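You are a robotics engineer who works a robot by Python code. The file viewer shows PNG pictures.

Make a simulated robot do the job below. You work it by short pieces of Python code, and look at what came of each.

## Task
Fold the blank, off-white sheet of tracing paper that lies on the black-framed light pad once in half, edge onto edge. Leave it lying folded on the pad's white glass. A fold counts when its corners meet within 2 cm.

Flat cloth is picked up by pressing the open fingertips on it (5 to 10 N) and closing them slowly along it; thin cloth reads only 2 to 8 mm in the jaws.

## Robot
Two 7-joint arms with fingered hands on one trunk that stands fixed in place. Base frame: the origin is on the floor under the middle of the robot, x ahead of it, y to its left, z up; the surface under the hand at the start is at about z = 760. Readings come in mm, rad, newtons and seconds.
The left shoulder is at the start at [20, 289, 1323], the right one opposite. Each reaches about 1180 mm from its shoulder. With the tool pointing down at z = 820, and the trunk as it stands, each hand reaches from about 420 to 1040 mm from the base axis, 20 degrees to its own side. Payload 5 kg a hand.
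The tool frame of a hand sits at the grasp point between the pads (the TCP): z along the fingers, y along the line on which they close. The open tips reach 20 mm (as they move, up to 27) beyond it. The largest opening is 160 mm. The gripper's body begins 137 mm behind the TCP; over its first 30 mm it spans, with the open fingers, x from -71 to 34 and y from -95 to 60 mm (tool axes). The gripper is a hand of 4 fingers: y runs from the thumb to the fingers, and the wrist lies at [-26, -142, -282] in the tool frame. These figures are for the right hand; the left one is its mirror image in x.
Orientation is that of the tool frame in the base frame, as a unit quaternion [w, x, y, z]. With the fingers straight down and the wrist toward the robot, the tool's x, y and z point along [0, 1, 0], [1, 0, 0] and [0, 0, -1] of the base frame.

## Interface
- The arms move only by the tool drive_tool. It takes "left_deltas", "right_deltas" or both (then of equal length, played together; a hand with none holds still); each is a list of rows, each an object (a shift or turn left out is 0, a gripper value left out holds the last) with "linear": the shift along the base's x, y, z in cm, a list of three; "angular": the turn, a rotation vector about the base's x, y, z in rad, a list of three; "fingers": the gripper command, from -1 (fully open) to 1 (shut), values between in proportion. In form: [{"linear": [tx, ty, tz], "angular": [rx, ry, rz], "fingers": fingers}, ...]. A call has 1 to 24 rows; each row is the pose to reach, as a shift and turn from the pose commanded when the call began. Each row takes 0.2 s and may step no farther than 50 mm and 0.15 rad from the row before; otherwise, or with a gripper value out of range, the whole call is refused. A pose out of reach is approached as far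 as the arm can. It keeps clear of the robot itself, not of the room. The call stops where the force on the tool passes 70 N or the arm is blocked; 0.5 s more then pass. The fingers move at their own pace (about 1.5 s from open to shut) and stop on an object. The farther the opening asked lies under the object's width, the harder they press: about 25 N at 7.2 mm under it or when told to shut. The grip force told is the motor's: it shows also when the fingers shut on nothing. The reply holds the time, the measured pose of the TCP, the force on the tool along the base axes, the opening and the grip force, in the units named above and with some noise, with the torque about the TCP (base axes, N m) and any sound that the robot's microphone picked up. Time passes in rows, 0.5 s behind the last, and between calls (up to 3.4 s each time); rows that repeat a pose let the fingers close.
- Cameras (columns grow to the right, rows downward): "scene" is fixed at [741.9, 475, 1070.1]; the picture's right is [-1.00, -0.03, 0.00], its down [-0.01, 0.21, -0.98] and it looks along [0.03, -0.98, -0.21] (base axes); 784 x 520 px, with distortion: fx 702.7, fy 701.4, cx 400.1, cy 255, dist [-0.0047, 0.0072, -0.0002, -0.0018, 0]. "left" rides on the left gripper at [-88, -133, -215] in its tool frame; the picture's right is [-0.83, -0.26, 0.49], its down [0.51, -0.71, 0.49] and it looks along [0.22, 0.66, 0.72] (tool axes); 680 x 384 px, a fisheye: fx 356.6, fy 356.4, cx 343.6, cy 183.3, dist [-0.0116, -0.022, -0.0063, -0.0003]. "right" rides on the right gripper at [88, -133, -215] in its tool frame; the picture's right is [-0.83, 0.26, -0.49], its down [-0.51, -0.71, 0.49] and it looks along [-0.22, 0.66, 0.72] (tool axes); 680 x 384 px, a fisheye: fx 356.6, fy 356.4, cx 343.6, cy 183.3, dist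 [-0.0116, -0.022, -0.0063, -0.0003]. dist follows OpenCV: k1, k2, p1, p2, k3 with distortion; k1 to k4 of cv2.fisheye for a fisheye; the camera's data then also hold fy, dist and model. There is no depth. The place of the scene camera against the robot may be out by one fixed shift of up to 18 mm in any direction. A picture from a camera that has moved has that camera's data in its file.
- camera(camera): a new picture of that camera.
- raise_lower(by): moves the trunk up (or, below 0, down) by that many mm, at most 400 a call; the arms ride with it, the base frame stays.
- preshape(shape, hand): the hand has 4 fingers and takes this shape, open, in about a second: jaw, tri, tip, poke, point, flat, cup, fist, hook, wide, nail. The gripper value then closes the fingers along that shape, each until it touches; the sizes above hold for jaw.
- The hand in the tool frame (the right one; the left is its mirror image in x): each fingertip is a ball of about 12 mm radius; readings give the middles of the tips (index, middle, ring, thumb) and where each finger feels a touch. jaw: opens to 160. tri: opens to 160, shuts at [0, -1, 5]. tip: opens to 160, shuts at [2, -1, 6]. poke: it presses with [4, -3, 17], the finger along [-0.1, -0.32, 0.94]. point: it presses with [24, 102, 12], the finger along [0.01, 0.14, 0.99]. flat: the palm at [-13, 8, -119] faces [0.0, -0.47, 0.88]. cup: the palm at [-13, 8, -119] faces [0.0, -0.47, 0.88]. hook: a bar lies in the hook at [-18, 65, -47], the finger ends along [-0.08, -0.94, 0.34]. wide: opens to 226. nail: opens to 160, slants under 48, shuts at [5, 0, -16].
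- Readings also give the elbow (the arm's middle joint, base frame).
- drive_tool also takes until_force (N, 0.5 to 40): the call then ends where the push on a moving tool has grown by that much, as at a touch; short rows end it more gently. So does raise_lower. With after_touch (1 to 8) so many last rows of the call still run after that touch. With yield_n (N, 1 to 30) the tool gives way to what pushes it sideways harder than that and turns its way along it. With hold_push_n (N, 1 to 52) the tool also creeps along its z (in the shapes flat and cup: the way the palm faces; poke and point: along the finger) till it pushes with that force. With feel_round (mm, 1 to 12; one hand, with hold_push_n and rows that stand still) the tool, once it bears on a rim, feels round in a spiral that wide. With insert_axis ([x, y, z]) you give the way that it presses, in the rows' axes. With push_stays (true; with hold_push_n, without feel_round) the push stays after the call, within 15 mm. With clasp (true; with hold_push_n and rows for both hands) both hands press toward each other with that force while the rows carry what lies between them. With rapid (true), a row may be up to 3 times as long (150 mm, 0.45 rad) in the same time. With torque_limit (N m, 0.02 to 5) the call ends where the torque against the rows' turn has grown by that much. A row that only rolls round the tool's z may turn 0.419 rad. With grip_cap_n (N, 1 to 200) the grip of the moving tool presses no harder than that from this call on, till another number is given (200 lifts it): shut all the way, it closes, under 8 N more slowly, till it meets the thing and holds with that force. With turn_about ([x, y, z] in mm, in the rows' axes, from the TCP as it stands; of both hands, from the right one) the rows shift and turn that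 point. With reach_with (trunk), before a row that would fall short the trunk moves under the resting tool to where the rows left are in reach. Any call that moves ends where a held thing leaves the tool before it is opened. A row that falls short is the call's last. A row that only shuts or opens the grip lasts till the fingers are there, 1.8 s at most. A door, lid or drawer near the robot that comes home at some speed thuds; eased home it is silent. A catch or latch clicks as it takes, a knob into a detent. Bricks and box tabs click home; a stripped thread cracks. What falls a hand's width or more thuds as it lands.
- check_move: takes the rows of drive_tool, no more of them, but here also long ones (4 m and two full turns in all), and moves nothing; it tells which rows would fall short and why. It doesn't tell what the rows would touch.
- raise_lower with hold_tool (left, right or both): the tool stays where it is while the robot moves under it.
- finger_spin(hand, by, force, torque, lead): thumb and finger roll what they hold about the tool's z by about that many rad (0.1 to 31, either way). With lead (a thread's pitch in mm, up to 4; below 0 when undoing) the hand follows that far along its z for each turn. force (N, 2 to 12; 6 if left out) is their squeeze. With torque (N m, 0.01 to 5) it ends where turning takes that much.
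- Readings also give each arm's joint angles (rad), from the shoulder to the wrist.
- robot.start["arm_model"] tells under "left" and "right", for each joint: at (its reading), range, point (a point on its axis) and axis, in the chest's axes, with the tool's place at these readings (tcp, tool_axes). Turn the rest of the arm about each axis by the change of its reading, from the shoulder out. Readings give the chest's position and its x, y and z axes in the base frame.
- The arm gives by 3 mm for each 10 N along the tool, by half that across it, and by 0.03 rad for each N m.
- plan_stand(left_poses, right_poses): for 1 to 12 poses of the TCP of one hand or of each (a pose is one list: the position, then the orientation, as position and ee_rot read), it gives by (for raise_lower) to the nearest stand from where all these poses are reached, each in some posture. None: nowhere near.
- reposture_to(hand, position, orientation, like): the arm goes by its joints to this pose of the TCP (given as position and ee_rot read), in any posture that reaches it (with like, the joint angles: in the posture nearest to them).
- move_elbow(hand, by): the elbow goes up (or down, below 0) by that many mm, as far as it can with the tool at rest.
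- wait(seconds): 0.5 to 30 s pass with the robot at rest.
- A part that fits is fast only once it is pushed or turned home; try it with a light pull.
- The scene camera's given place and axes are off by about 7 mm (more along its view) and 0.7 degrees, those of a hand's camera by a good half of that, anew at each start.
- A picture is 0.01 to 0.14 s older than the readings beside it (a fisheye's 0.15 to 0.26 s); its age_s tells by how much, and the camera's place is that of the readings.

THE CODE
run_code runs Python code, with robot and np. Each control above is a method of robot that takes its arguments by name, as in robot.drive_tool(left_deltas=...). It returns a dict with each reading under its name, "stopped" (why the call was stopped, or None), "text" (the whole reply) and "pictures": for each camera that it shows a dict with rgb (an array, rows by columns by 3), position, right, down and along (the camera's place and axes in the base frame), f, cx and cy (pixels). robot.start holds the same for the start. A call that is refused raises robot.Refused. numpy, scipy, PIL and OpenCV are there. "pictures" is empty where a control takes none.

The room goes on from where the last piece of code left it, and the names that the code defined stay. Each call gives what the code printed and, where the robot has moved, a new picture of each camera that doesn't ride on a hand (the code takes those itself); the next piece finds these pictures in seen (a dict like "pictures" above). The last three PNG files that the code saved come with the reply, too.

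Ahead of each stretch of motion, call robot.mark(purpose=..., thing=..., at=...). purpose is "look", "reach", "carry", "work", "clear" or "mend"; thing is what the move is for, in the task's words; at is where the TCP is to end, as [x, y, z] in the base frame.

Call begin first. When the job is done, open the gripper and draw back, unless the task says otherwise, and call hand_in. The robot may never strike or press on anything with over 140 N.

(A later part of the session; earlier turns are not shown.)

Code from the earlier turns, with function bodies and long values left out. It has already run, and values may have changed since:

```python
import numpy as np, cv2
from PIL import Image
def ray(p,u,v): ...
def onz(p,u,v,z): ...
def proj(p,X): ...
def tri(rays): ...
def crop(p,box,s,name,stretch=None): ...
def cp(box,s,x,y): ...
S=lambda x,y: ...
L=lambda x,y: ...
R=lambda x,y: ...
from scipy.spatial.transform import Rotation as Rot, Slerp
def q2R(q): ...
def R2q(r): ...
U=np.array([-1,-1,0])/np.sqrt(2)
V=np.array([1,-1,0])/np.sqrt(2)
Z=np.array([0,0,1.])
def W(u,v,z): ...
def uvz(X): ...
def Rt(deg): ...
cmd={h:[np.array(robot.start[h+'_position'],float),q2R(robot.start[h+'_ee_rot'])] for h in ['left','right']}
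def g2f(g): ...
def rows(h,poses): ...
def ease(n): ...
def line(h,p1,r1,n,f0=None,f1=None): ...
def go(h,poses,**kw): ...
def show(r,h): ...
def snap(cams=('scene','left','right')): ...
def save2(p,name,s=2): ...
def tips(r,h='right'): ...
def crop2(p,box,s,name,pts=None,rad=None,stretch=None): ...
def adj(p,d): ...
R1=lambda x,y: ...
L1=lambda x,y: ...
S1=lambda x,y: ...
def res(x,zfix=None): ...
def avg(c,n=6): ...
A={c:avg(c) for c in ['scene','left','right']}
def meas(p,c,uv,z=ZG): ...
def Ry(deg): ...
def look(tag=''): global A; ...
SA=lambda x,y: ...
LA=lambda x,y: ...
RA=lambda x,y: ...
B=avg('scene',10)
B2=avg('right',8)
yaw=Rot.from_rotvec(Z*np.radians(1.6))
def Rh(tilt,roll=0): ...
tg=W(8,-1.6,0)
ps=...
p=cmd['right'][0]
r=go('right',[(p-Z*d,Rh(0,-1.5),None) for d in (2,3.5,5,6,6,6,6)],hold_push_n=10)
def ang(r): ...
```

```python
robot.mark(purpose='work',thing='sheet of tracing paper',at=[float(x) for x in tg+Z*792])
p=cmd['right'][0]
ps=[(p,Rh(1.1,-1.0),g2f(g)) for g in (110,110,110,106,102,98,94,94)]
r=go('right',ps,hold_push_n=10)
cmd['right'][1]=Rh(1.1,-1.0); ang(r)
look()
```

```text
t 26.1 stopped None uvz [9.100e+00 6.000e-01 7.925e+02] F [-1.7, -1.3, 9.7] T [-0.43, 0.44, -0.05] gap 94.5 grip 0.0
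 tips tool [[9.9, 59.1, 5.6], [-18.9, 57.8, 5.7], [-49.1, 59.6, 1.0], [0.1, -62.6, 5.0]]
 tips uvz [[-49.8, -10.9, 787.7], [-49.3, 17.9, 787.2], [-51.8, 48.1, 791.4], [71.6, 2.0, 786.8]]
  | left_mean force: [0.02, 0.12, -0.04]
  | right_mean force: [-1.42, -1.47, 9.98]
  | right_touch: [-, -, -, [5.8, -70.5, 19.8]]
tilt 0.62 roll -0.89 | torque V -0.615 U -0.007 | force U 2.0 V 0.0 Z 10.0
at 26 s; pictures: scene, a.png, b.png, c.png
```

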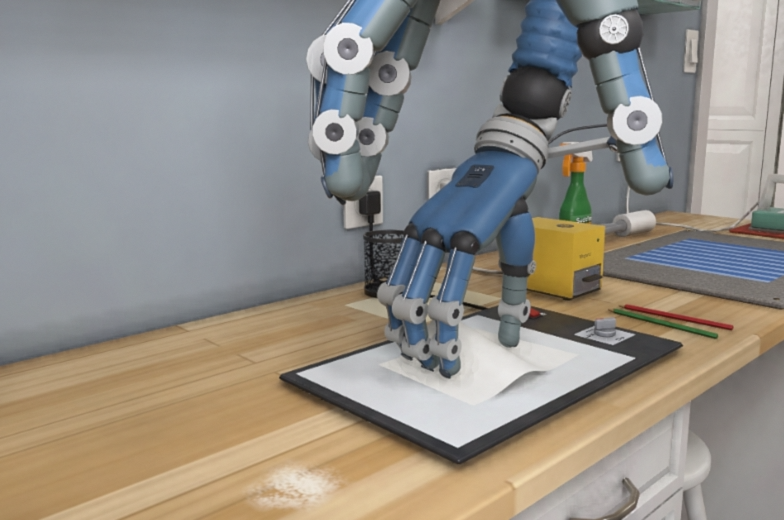

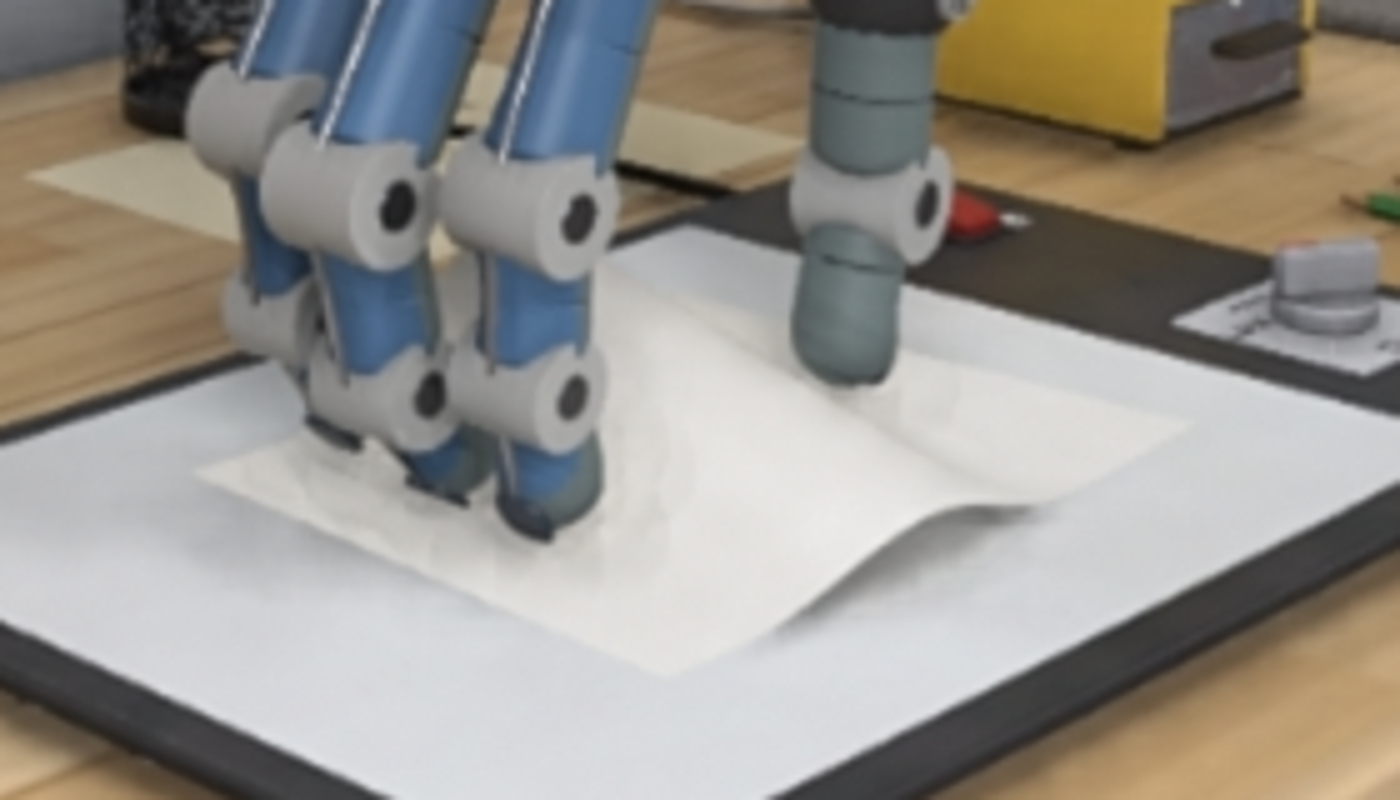

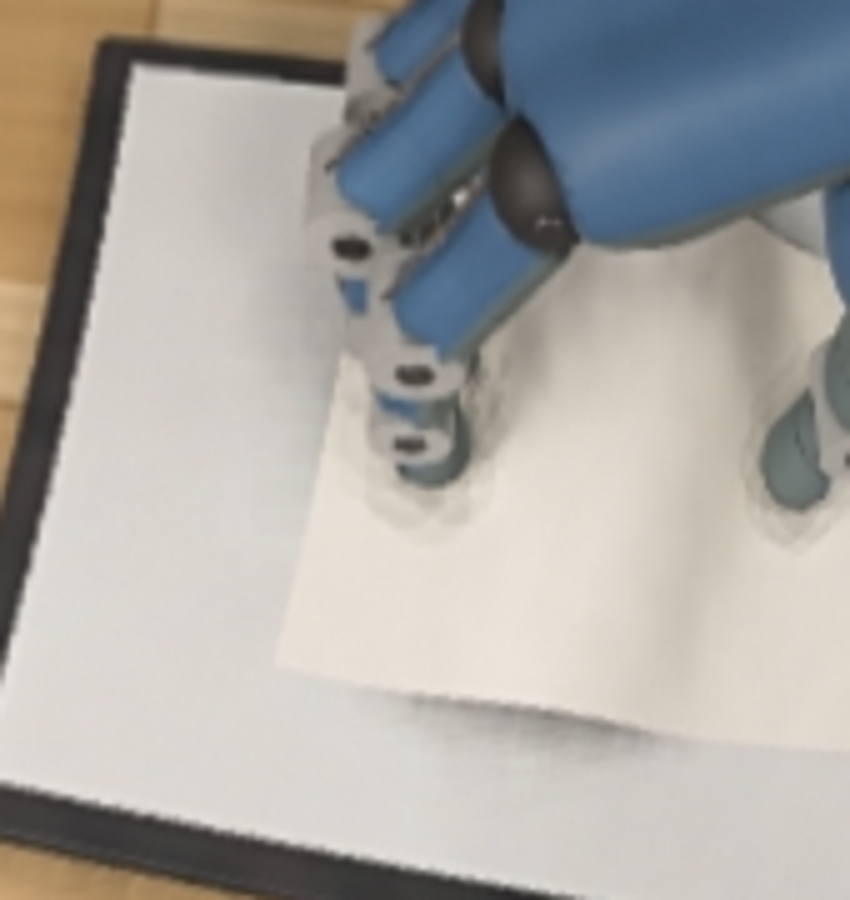

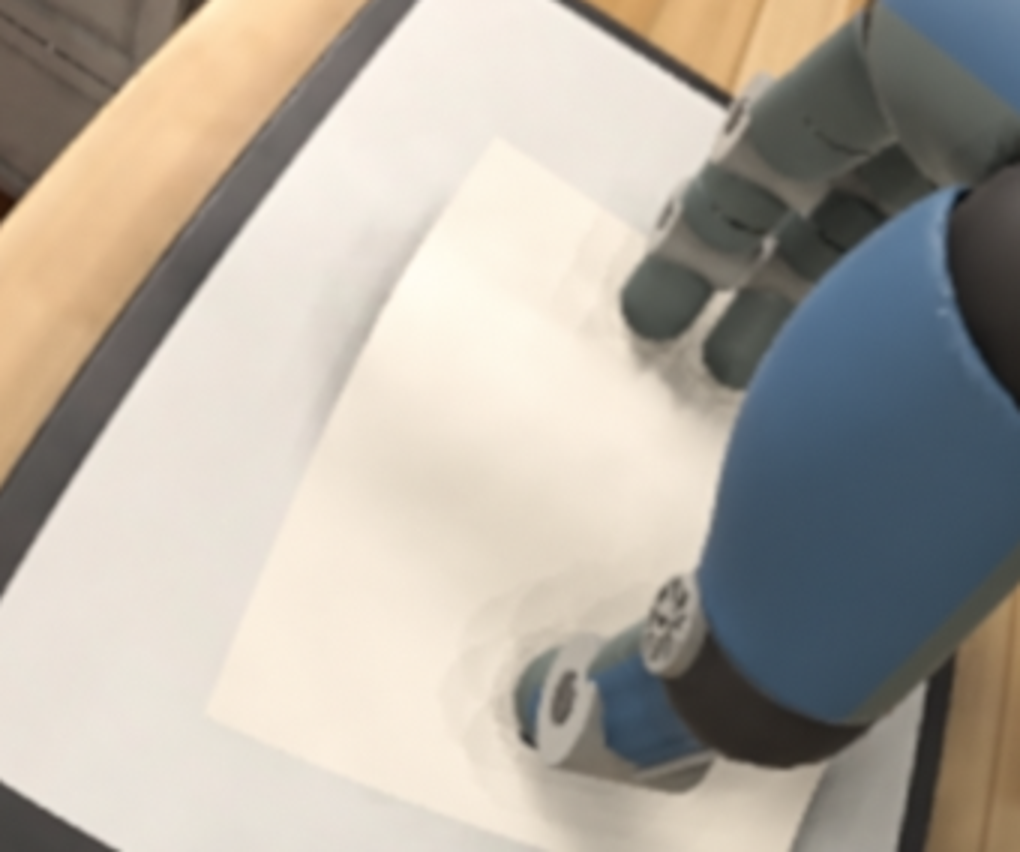

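```python
for k,xy in dict(FL=(194,471),NL=(667,679),NR=(1189,424),Redge=(930,357)).items(): print(k,uvz(meas(A['scene'],'scene',SA(*xy))))
for k,xy in dict(NL=(495,137),NR=(205,713),Ledge=(640,230),Redge=(480,848),far=(795,848)).items(): print('right',k,uvz(meas(A['right'],'right',RA(*xy))))
for k,xy in dict(NL=(274,663),Ledge=(340,355)).items(): print('left',k,uvz(meas(A['left'],'left',LA(*xy))))
```

```text
FL [-74.4  73.1 772.6]
NL [-83.7 -75.3 772.6]
NR [112.  -69.8 772.6]
Redge [107.6   1.5 772.6]
right NL [-82.2 -76.4 772.6]
right NR [110.8 -71.4 772.6]
right Ledge [-80.6 -22.1 772.6]
right Redge [111.6  -2.9 772.6]
right far [ 82.4  79.1 772.6]
left NL [-84.9 -76.1 772.6]
left Ledge [-80.   19.1 772.6]
at 26 s; pictures: none, as the robot has not moved
```

```python
p=cmd['right'][0]
ps=[(p,Rh(0.45,0.3),g2f(g)) for g in (94,94,90,86,82,82)]
r=go('right',ps,hold_push_n=10)
cmd['right'][1]=Rh(0.45,0.3); ang(r)
look()
```

```text
t 28.1 stopped None uvz [9.300e+00 2.000e-01 7.922e+02] F [-0.4, -1.0, 8.2] T [-0.16, 0.21, 0.0] gap 69.8 grip 1.5
 tips tool [[10.4, 44.8, 6.0], [-19.4, 46.4, 5.9], [-47.3, 42.6, 1.0], [0.1, -49.2, 4.3]]
 tips uvz [[-35.3, -11.3, 786.4], [-37.6, 18.4, 786.6], [-34.5, 46.4, 791.5], [58.4, 1.4, 787.6]]
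  | left_mean force: [0.27, 0.08, 0.13]
  | right_mean force: [-1.74, -1.44, 9.32]
  | right_touch: [[17.4, 47.6, 20.9], -, -, [7.8, -54.9, 19.4]]
tilt 0.30 roll 0.12 | torque V -0.262 U -0.035 | force U 2.2 V -0.2 Z 9.3
at 28 s; pictures: scene, a.png, b.png, c.png
```

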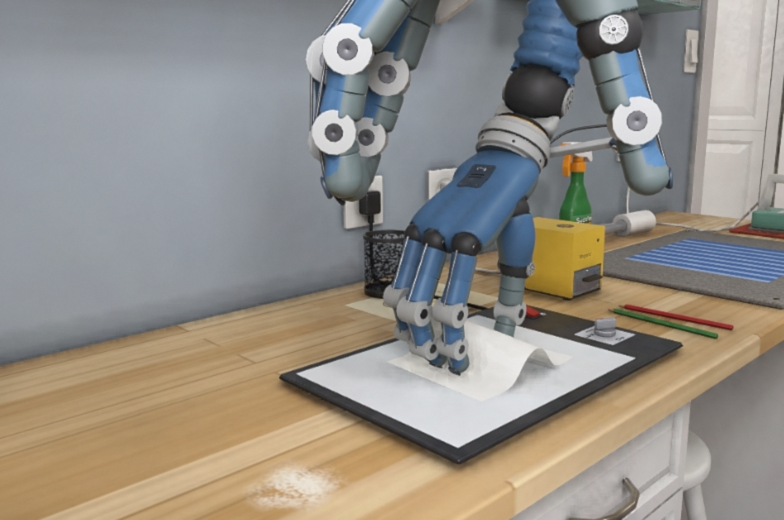

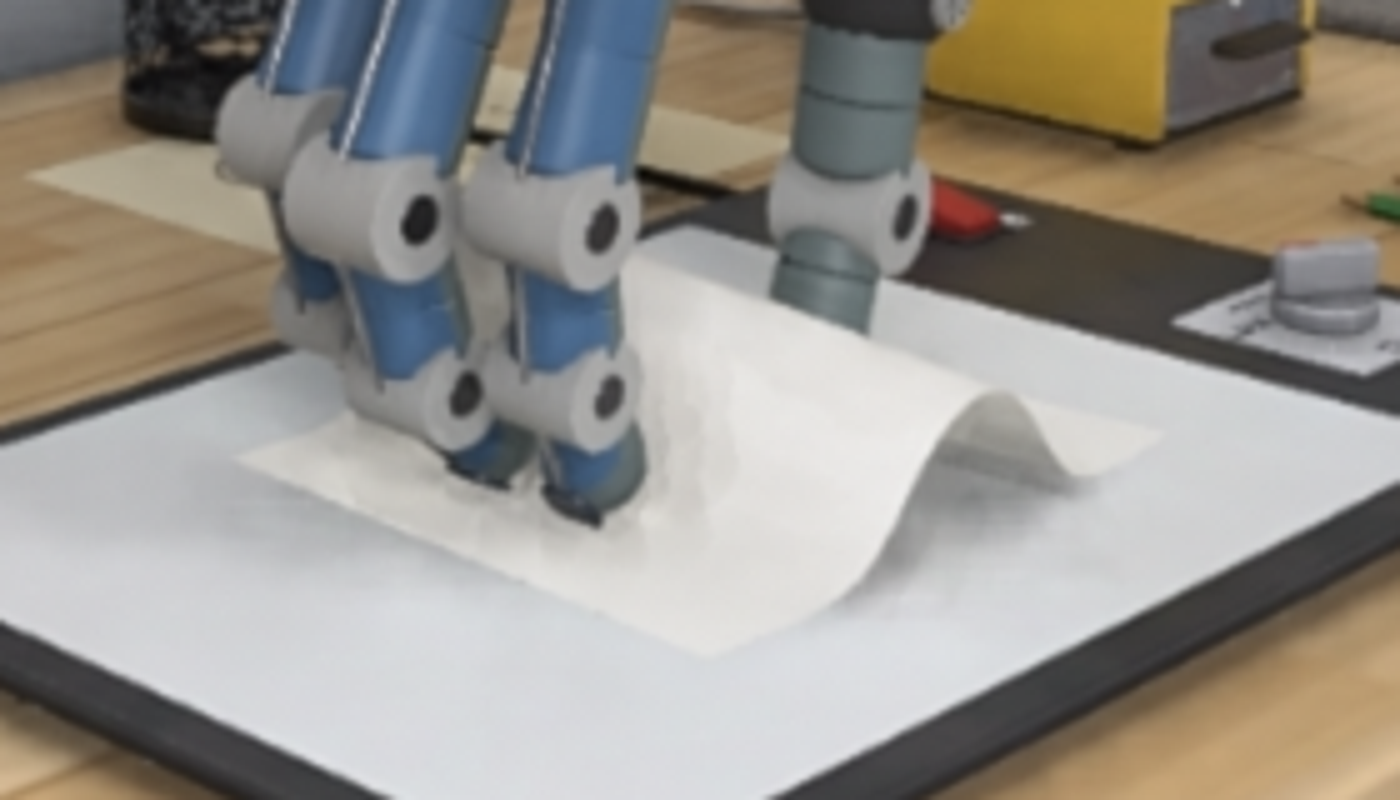

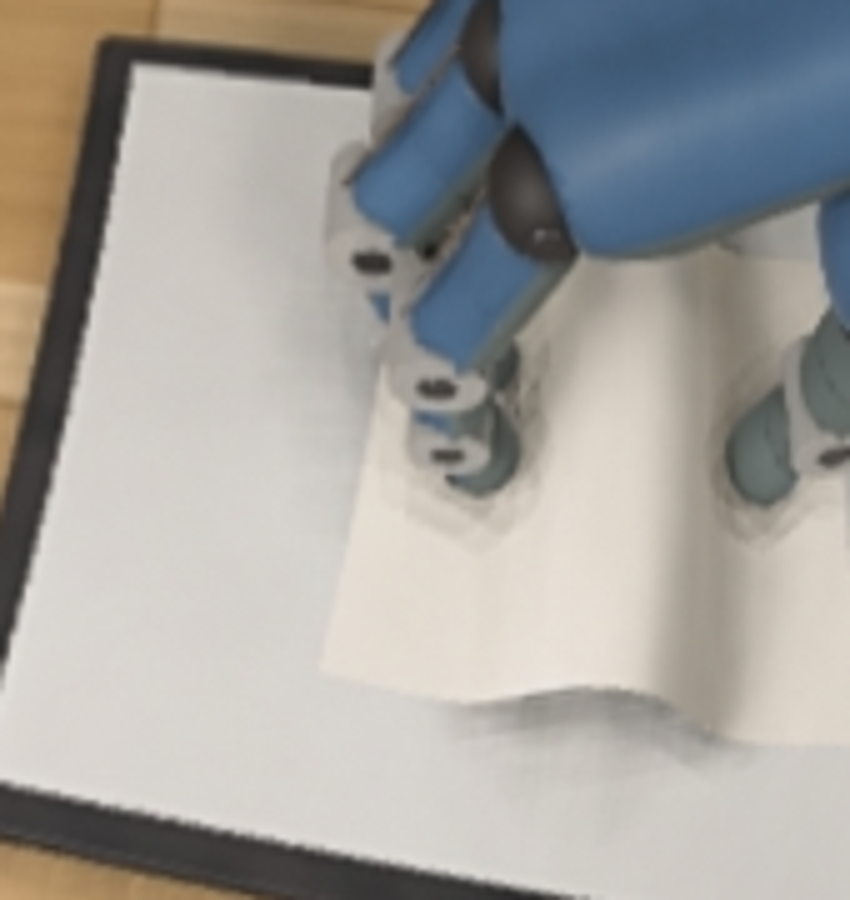

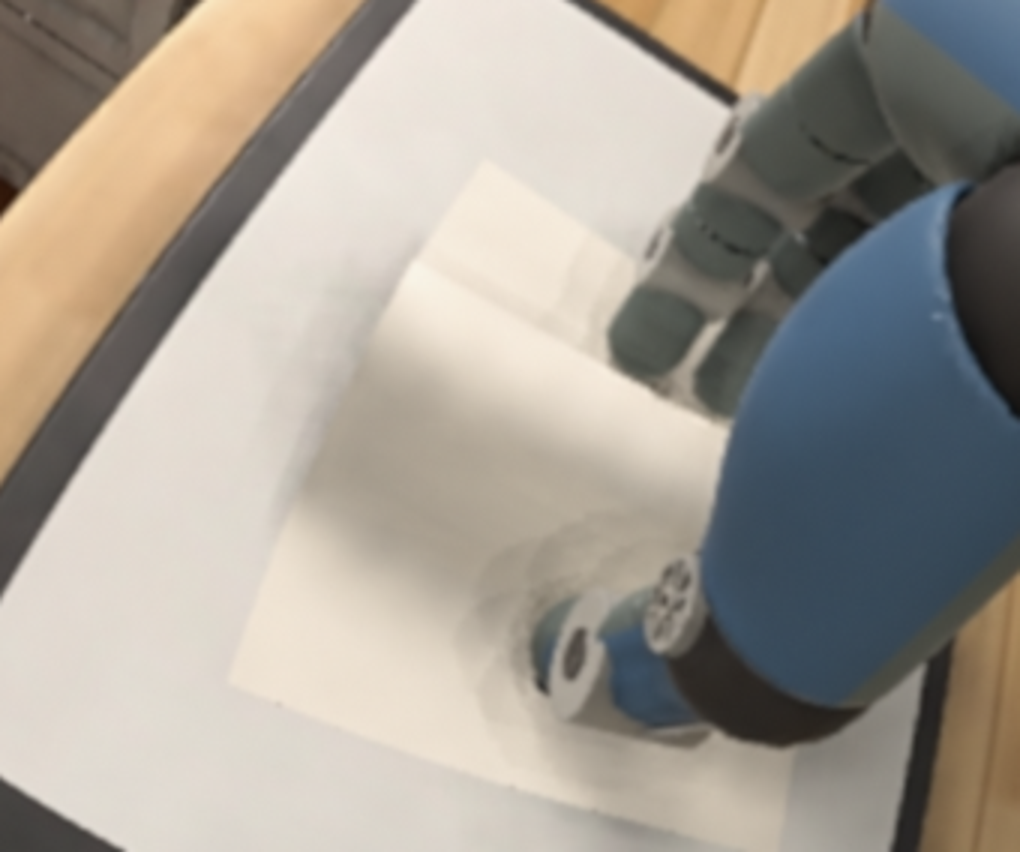

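```python
for k,xy in dict(FL=(233,459),NL=(705,659),NR=(1163,433),Redge=(1035,402)).items(): print(k,uvz(meas(A['scene'],'scene',SA(*xy))))
for k,xy in dict(NL=(485,159),NR=(228,683),Ledge=(630,258),Redge=(512,788),Redge2=(730,848),far=(780,848)).items(): print('right',k,uvz(meas(A['right'],'right',RA(*xy))))
for k,xy in dict(NL=(319,668),Ledge=(380,370)).items(): print('left',k,uvz(meas(A['left'],'left',LA(*xy))))
crop2(A['scene'],(460,310,590,420),10,'a.png',stretch=(120,240))
```

```text
FL [-62.9  72.4 772.6]
NL [-71.2 -74.5 772.6]
NR [102.6 -68.8 772.6]
Redge [ 99.  -35.6 772.6]
right NL [-70.6 -75.4 772.6]
right NR [101.3 -69.9 772.6]
right Ledge [-67.5 -21.9 772.6]
right Redge [ 9.380e+01 -7.000e-01  7.726e+02]
right Redge2 [ 87.4  60.2 772.6]
right far [ 82.6  75.2 772.6]
left NL [-72.2 -75.4 772.6]
left Ledge [-67.4  15.9 772.6]
at 28 s; pictures: a.png
```

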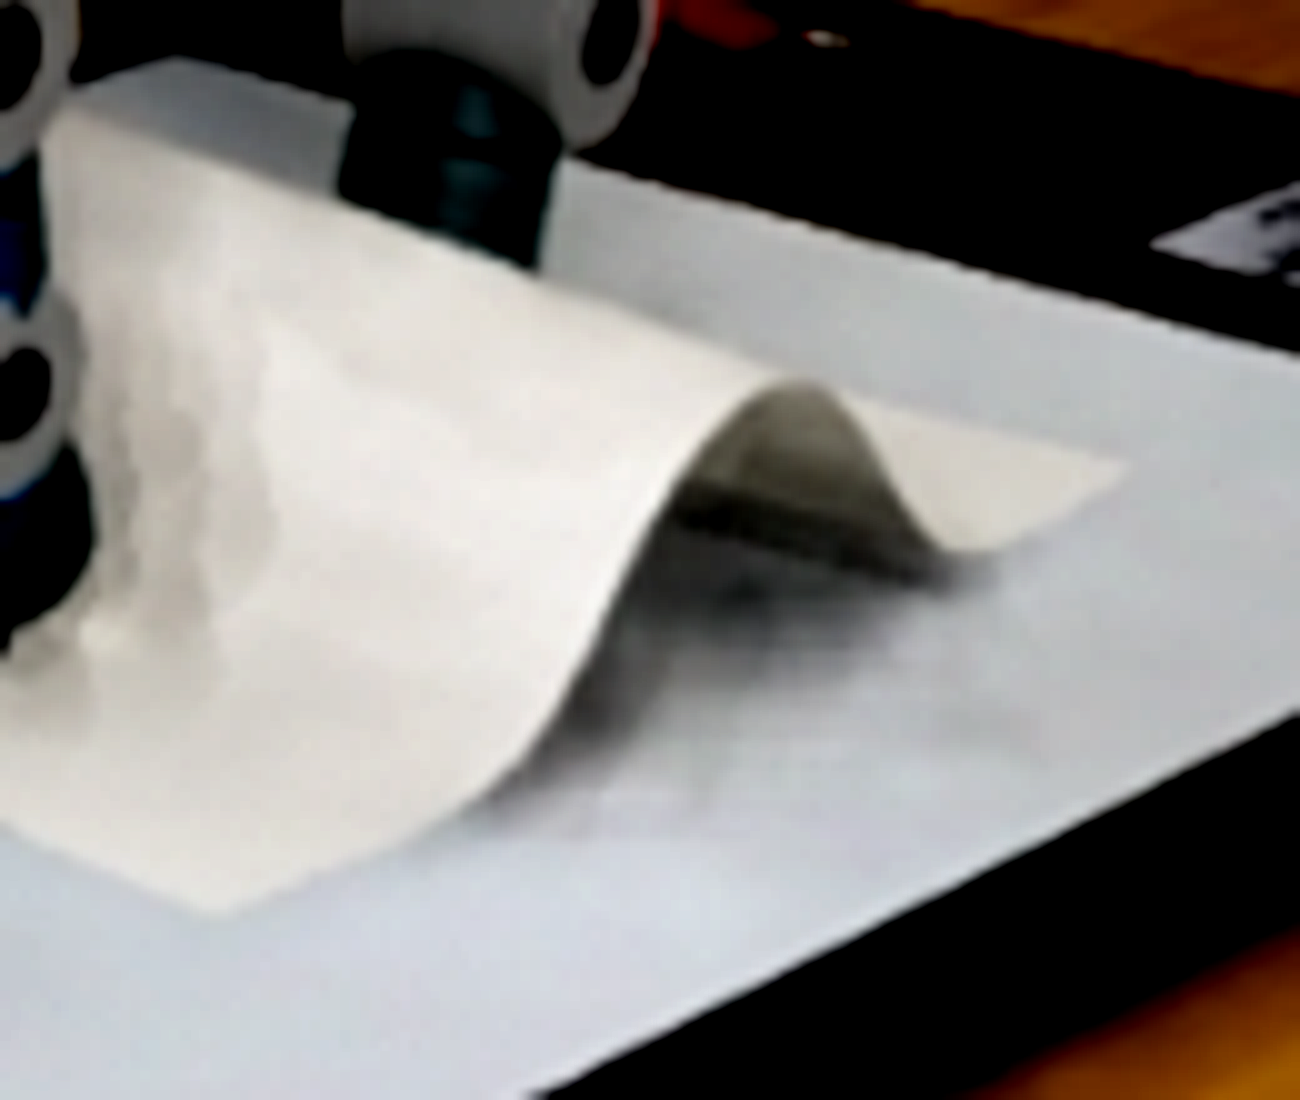

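```python
p=cmd['right'][0]
ps=[(p,Rh(0.2,0.3),g2f(g)) for g in (66,61,56,51,46,41,36,36)]
r=go('right',ps,hold_push_n=10)
cmd['right'][1]=Rh(0.2,0.3); ang(r)
look()
```

```text
t 31.0 stopped None uvz [ 5.900e+00 -6.000e-01  7.922e+02] F [1.4, 1.3, 10.7] T [0.07, 0.07, -0.02] gap 32.8 grip 0.7
 tips tool [[11.1, 24.5, 5.6], [-19.4, 28.3, 6.0], [-47.8, 24.3, -0.2], [0.6, -24.0, 3.0]]
 tips uvz [[-18.4, -12.3, 786.9], [-23.0, 18.1, 786.6], [-19.6, 46.5, 792.9], [29.8, -0.6, 788.9]]
  | left_mean force: [-0.1, 0.03, 0.07]
  | right_mean force: [0.67, 0.85, 8.98]
  | right_touch: [[17.4, 25.2, 19.8], -, -, [5.9, -28.2, 19.6]]
tilt 0.71 roll 0.19 | torque V -0.000 U -0.099 | force U -1.1 V -0.1 Z 9.0
at 31 s; pictures: scene, a.png, b.png, c.png
```

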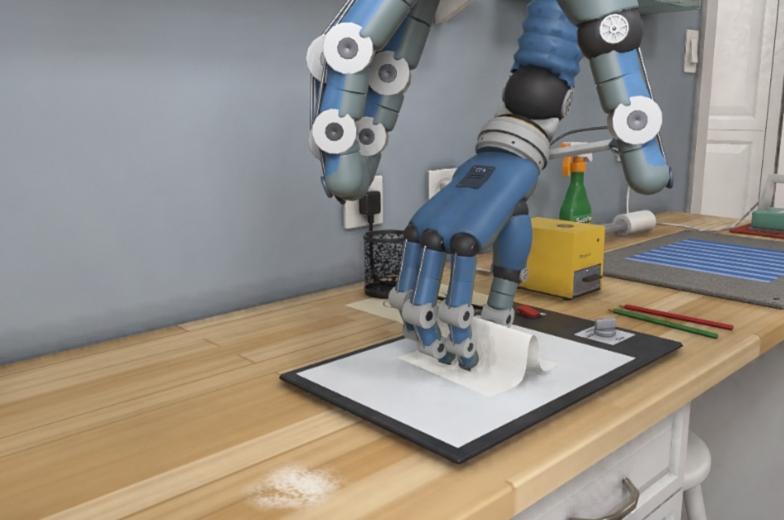

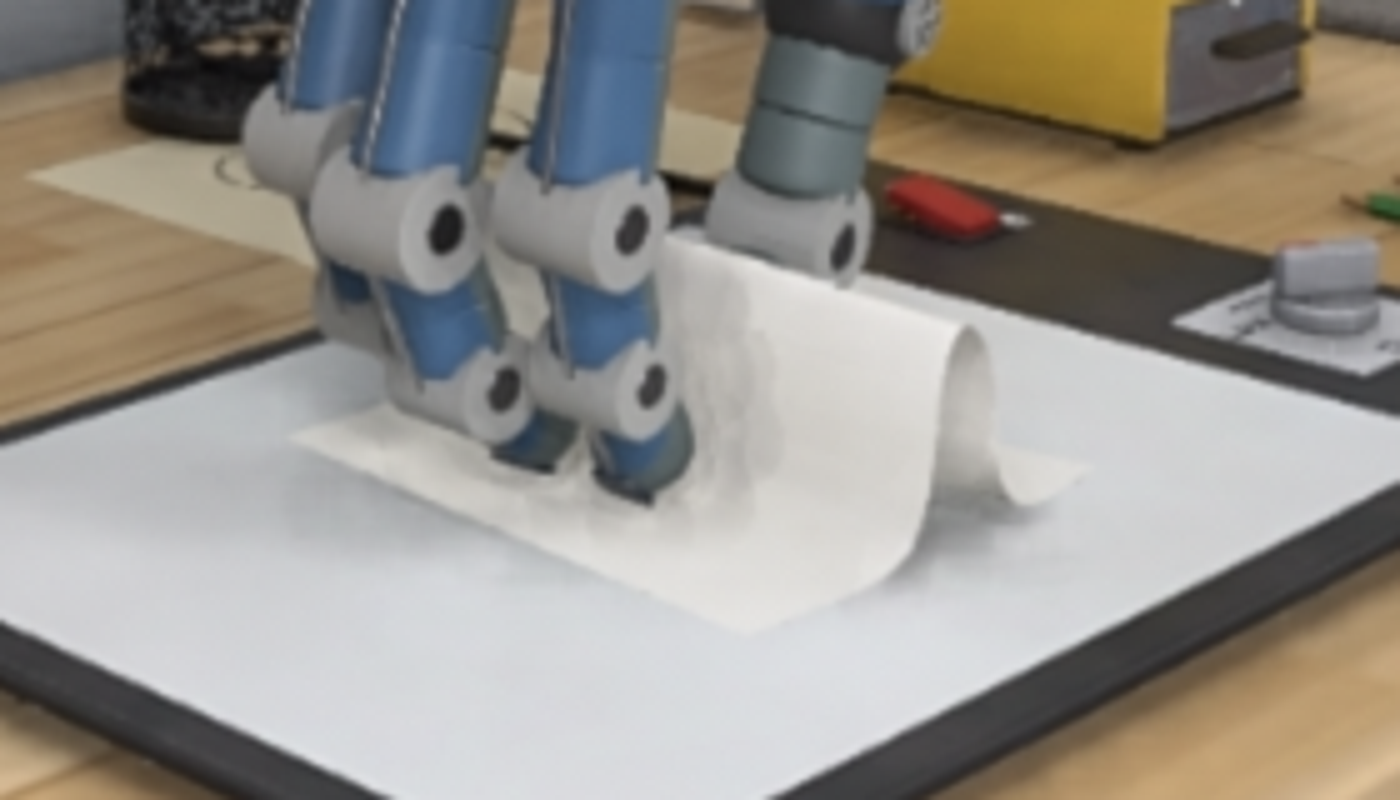

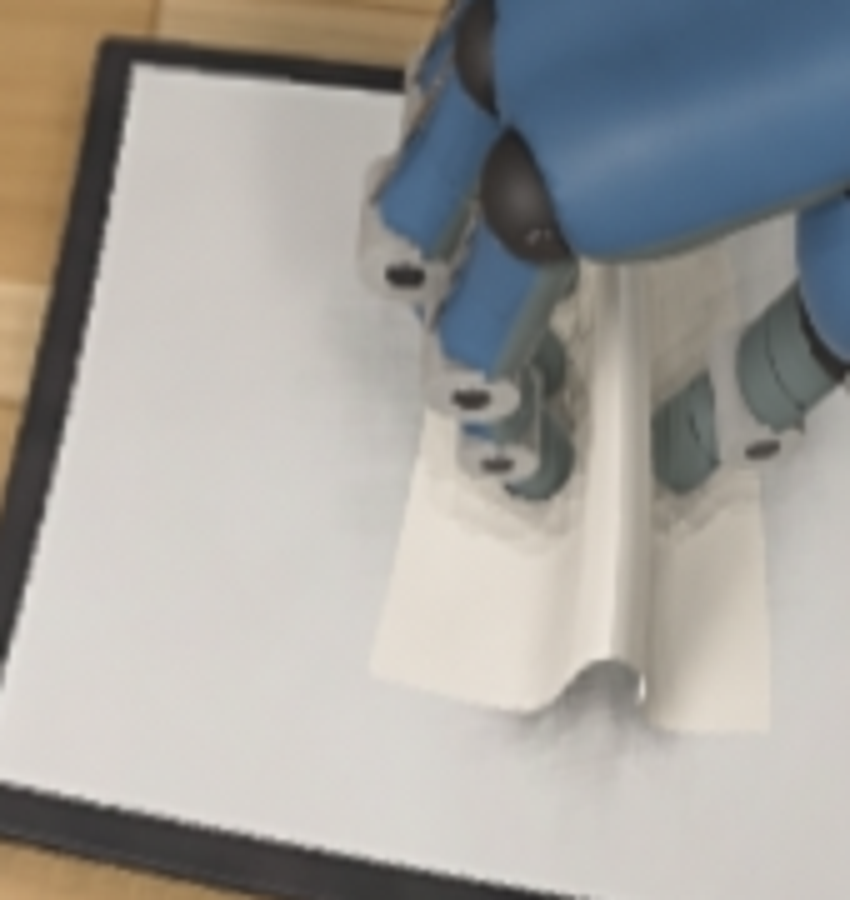

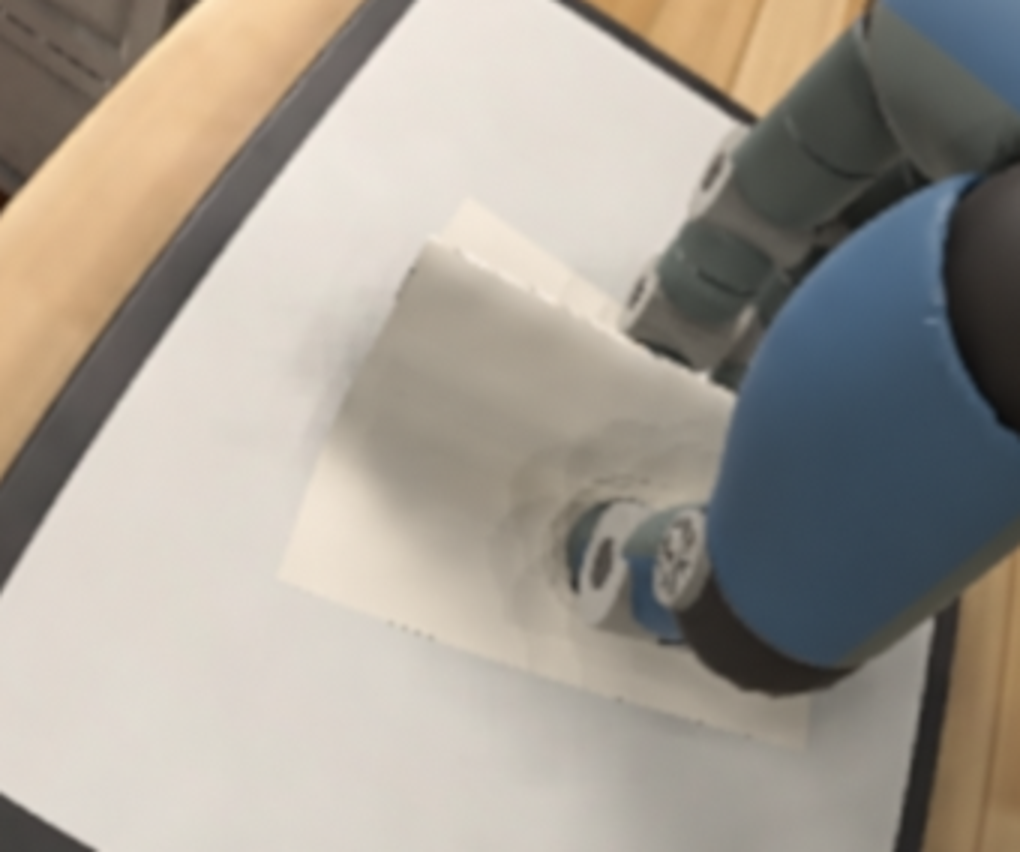

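```python
for k,xy in dict(FL=(288,437),NL=(747,636),NR=(1094,468)).items(): print(k,uvz(meas(A['scene'],'scene',SA(*xy))))
for k,xy in dict(NL=(467,198),NR=(277,577),FR=(806,750)).items(): print('right',k,uvz(meas(A['right'],'right',RA(*xy))))
for k,xy in dict(NL=(369,675),NR=(770,733)).items(): print('left',k,uvz(meas(A['left'],'left',LA(*xy))))
p=cmd['right'][0]
ps=[(p,Rh(0.2,0.3),g2f(g)) for g in (28,23,18,13,8,3,0,0,0)]
r=go('right',ps,hold_push_n=8,grip_cap_n=10)
cmd['right'][1]=Rh(0.2,0.3); ang(r)
look()
```

```text
FL [-44.2  73.7 772.6]
NL [-56.5 -73.4 772.6]
NR [ 72.1 -70.1 772.6]
right NL [-55.7 -73.8 772.6]
right NR [ 70.9 -70.1 772.6]
right FR [ 50.5  75.5 772.6]
left NL [-57.3 -74.7 772.6]
left NR [ 71.5 -72.1 772.6]
t 33.6 stopped None uvz [8.600e+00 7.000e-01 7.908e+02] F [-0.7, -0.9, 8.8] T [-0.06, 0.1, 0.01] gap 15.1 grip 10.2
 tips tool [[9.9, 14.6, 4.4], [-19.1, 18.7, 5.0], [-48.2, 14.6, -0.1], [1.6, -13.9, 1.8]]
 tips uvz [[-5.7, -9.6, 786.5], [-10.6, 19.3, 786.1], [-7.3, 48.5, 791.3], [22.5, -0.5, 788.8]]
  | left_mean force: [-0.07, -0.04, -0.05]
  | right_mean force: [0.09, 0.52, 8.15]
  | right_touch: [-, -, -, [7.3, -18.1, 18.9]]
tilt 0.60 roll 0.24 | torque V -0.113 U -0.028 | force U -0.4 V -0.3 Z 8.2
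at 34 s; pictures: scene, a.png, b.png, c.png
```

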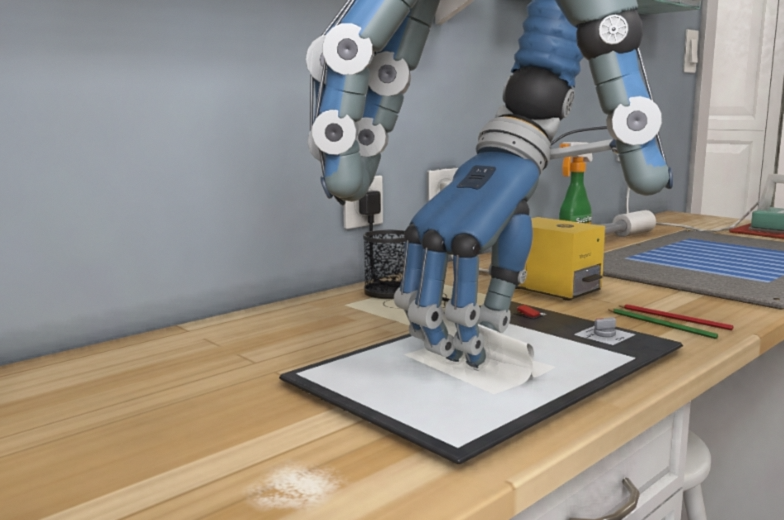

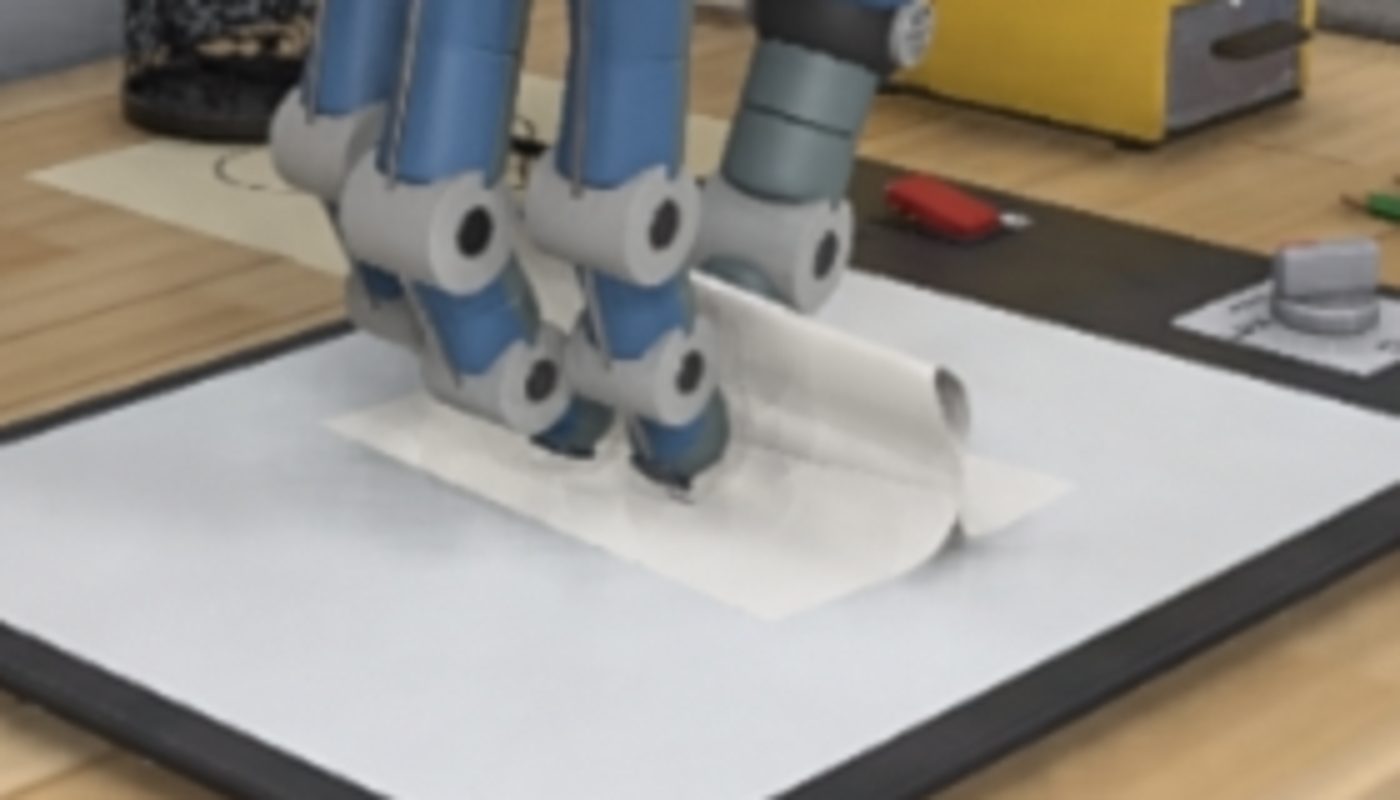

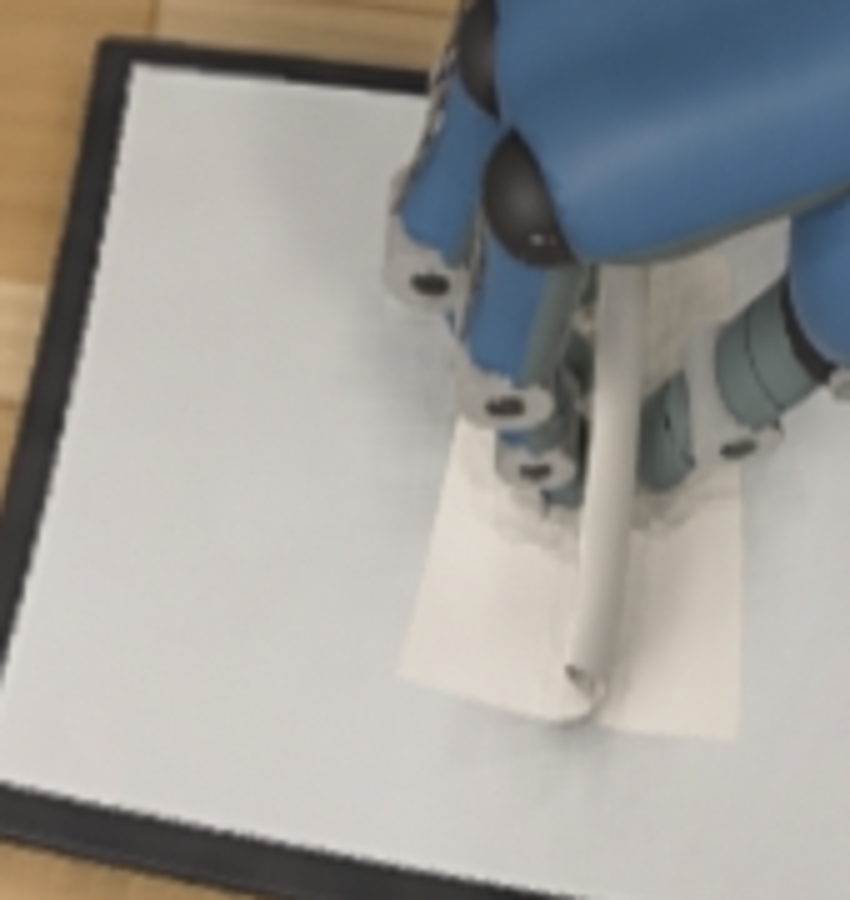

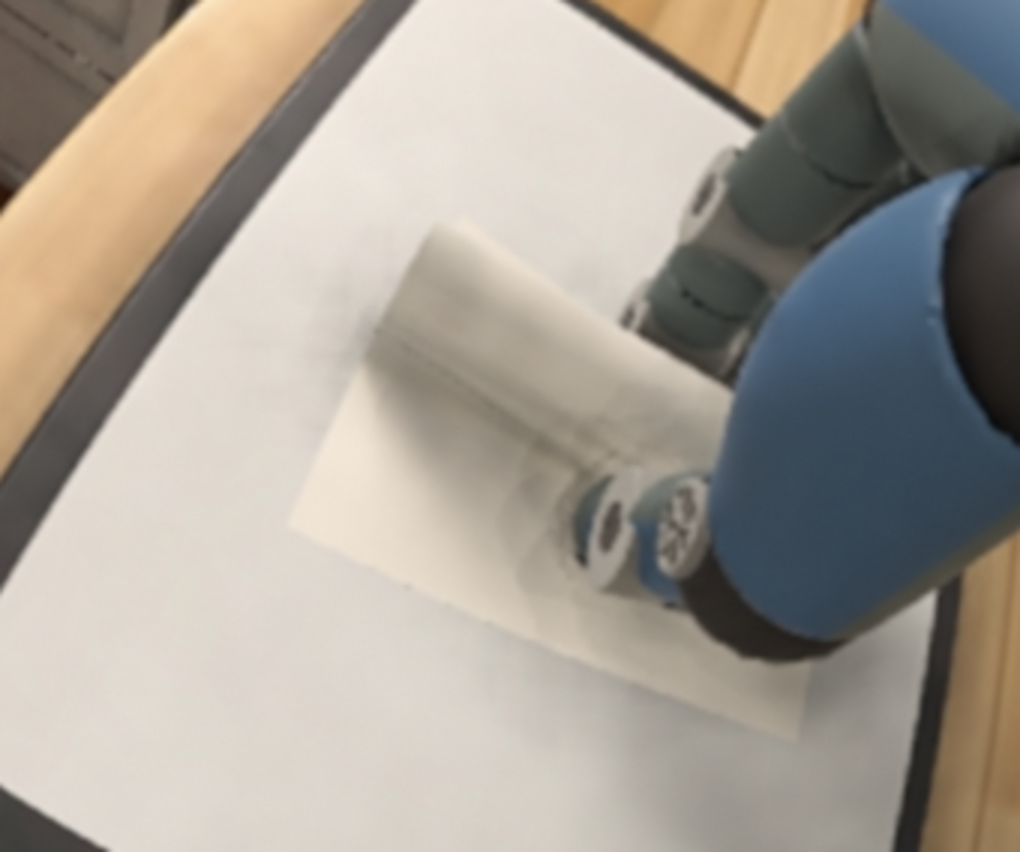

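```python
robot.mark(purpose='work',thing='sheet of tracing paper',at=[float(x) for x in W(-55,0,846)])
path=[(8.6,796,0.2),(8.3,803,1),(7,812,3),(4,822,6),(-1,832,10),(-9,841,14),(-19,847,18),(-30,850,22),(-40,850,26),(-48,849,29),(-53,847,32),(-55,846,34)]
ps=[(W(u,0.5,z),Rh(t,0.3),None) for u,z,t in path]
fut=ps+[(W(-5,0.5,796),Rh(38,0),None),(W(50,0.5,805),Rh(35,0),None)]
print(robot.check_move(right_deltas=rows('right',fut))['text'])
r=go('right',ps)
def look(box=(320,250,620,430)):
    global A,SA
    A={c:avg(c,3) for c in ['scene','left','right']}
    crop2(A['scene'],box,5,'a.png'); SA=lambda x,y:cp(box,5,x,y)
    crop2(A['left'],(510,110,680,290),5,'b.png')
    crop2(A['right'],(130,100,470,384),3,'c.png')
look()
```

```text
every row is in reach
right fingertips at the last pose, as now bent (base frame): [[657.0, -295.0, 807.0], [679.0, -314.0, 809.0], [697.0, -338.0, 811.0], [646.0, -320.0, 793.0]]
t 36.7 stopped None uvz [-52.8  -1.3 845.2] F [-0.3, 0.6, -0.4] T [0.06, 0.02, 0.0] gap 10.4 grip 9.6
 tips tool [[9.5, 12.0, 5.4], [-19.2, 13.4, 5.0], [-48.3, 12.3, -0.2], [0.9, -13.0, 2.4]]
 tips uvz [[-65.6, -11.1, 847.4], [-67.1, 17.5, 848.8], [-63.9, 46.7, 852.8], [-43.4, -2.0, 835.9]]
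at 37 s; pictures: scene, a.png, b.png, c.png
```

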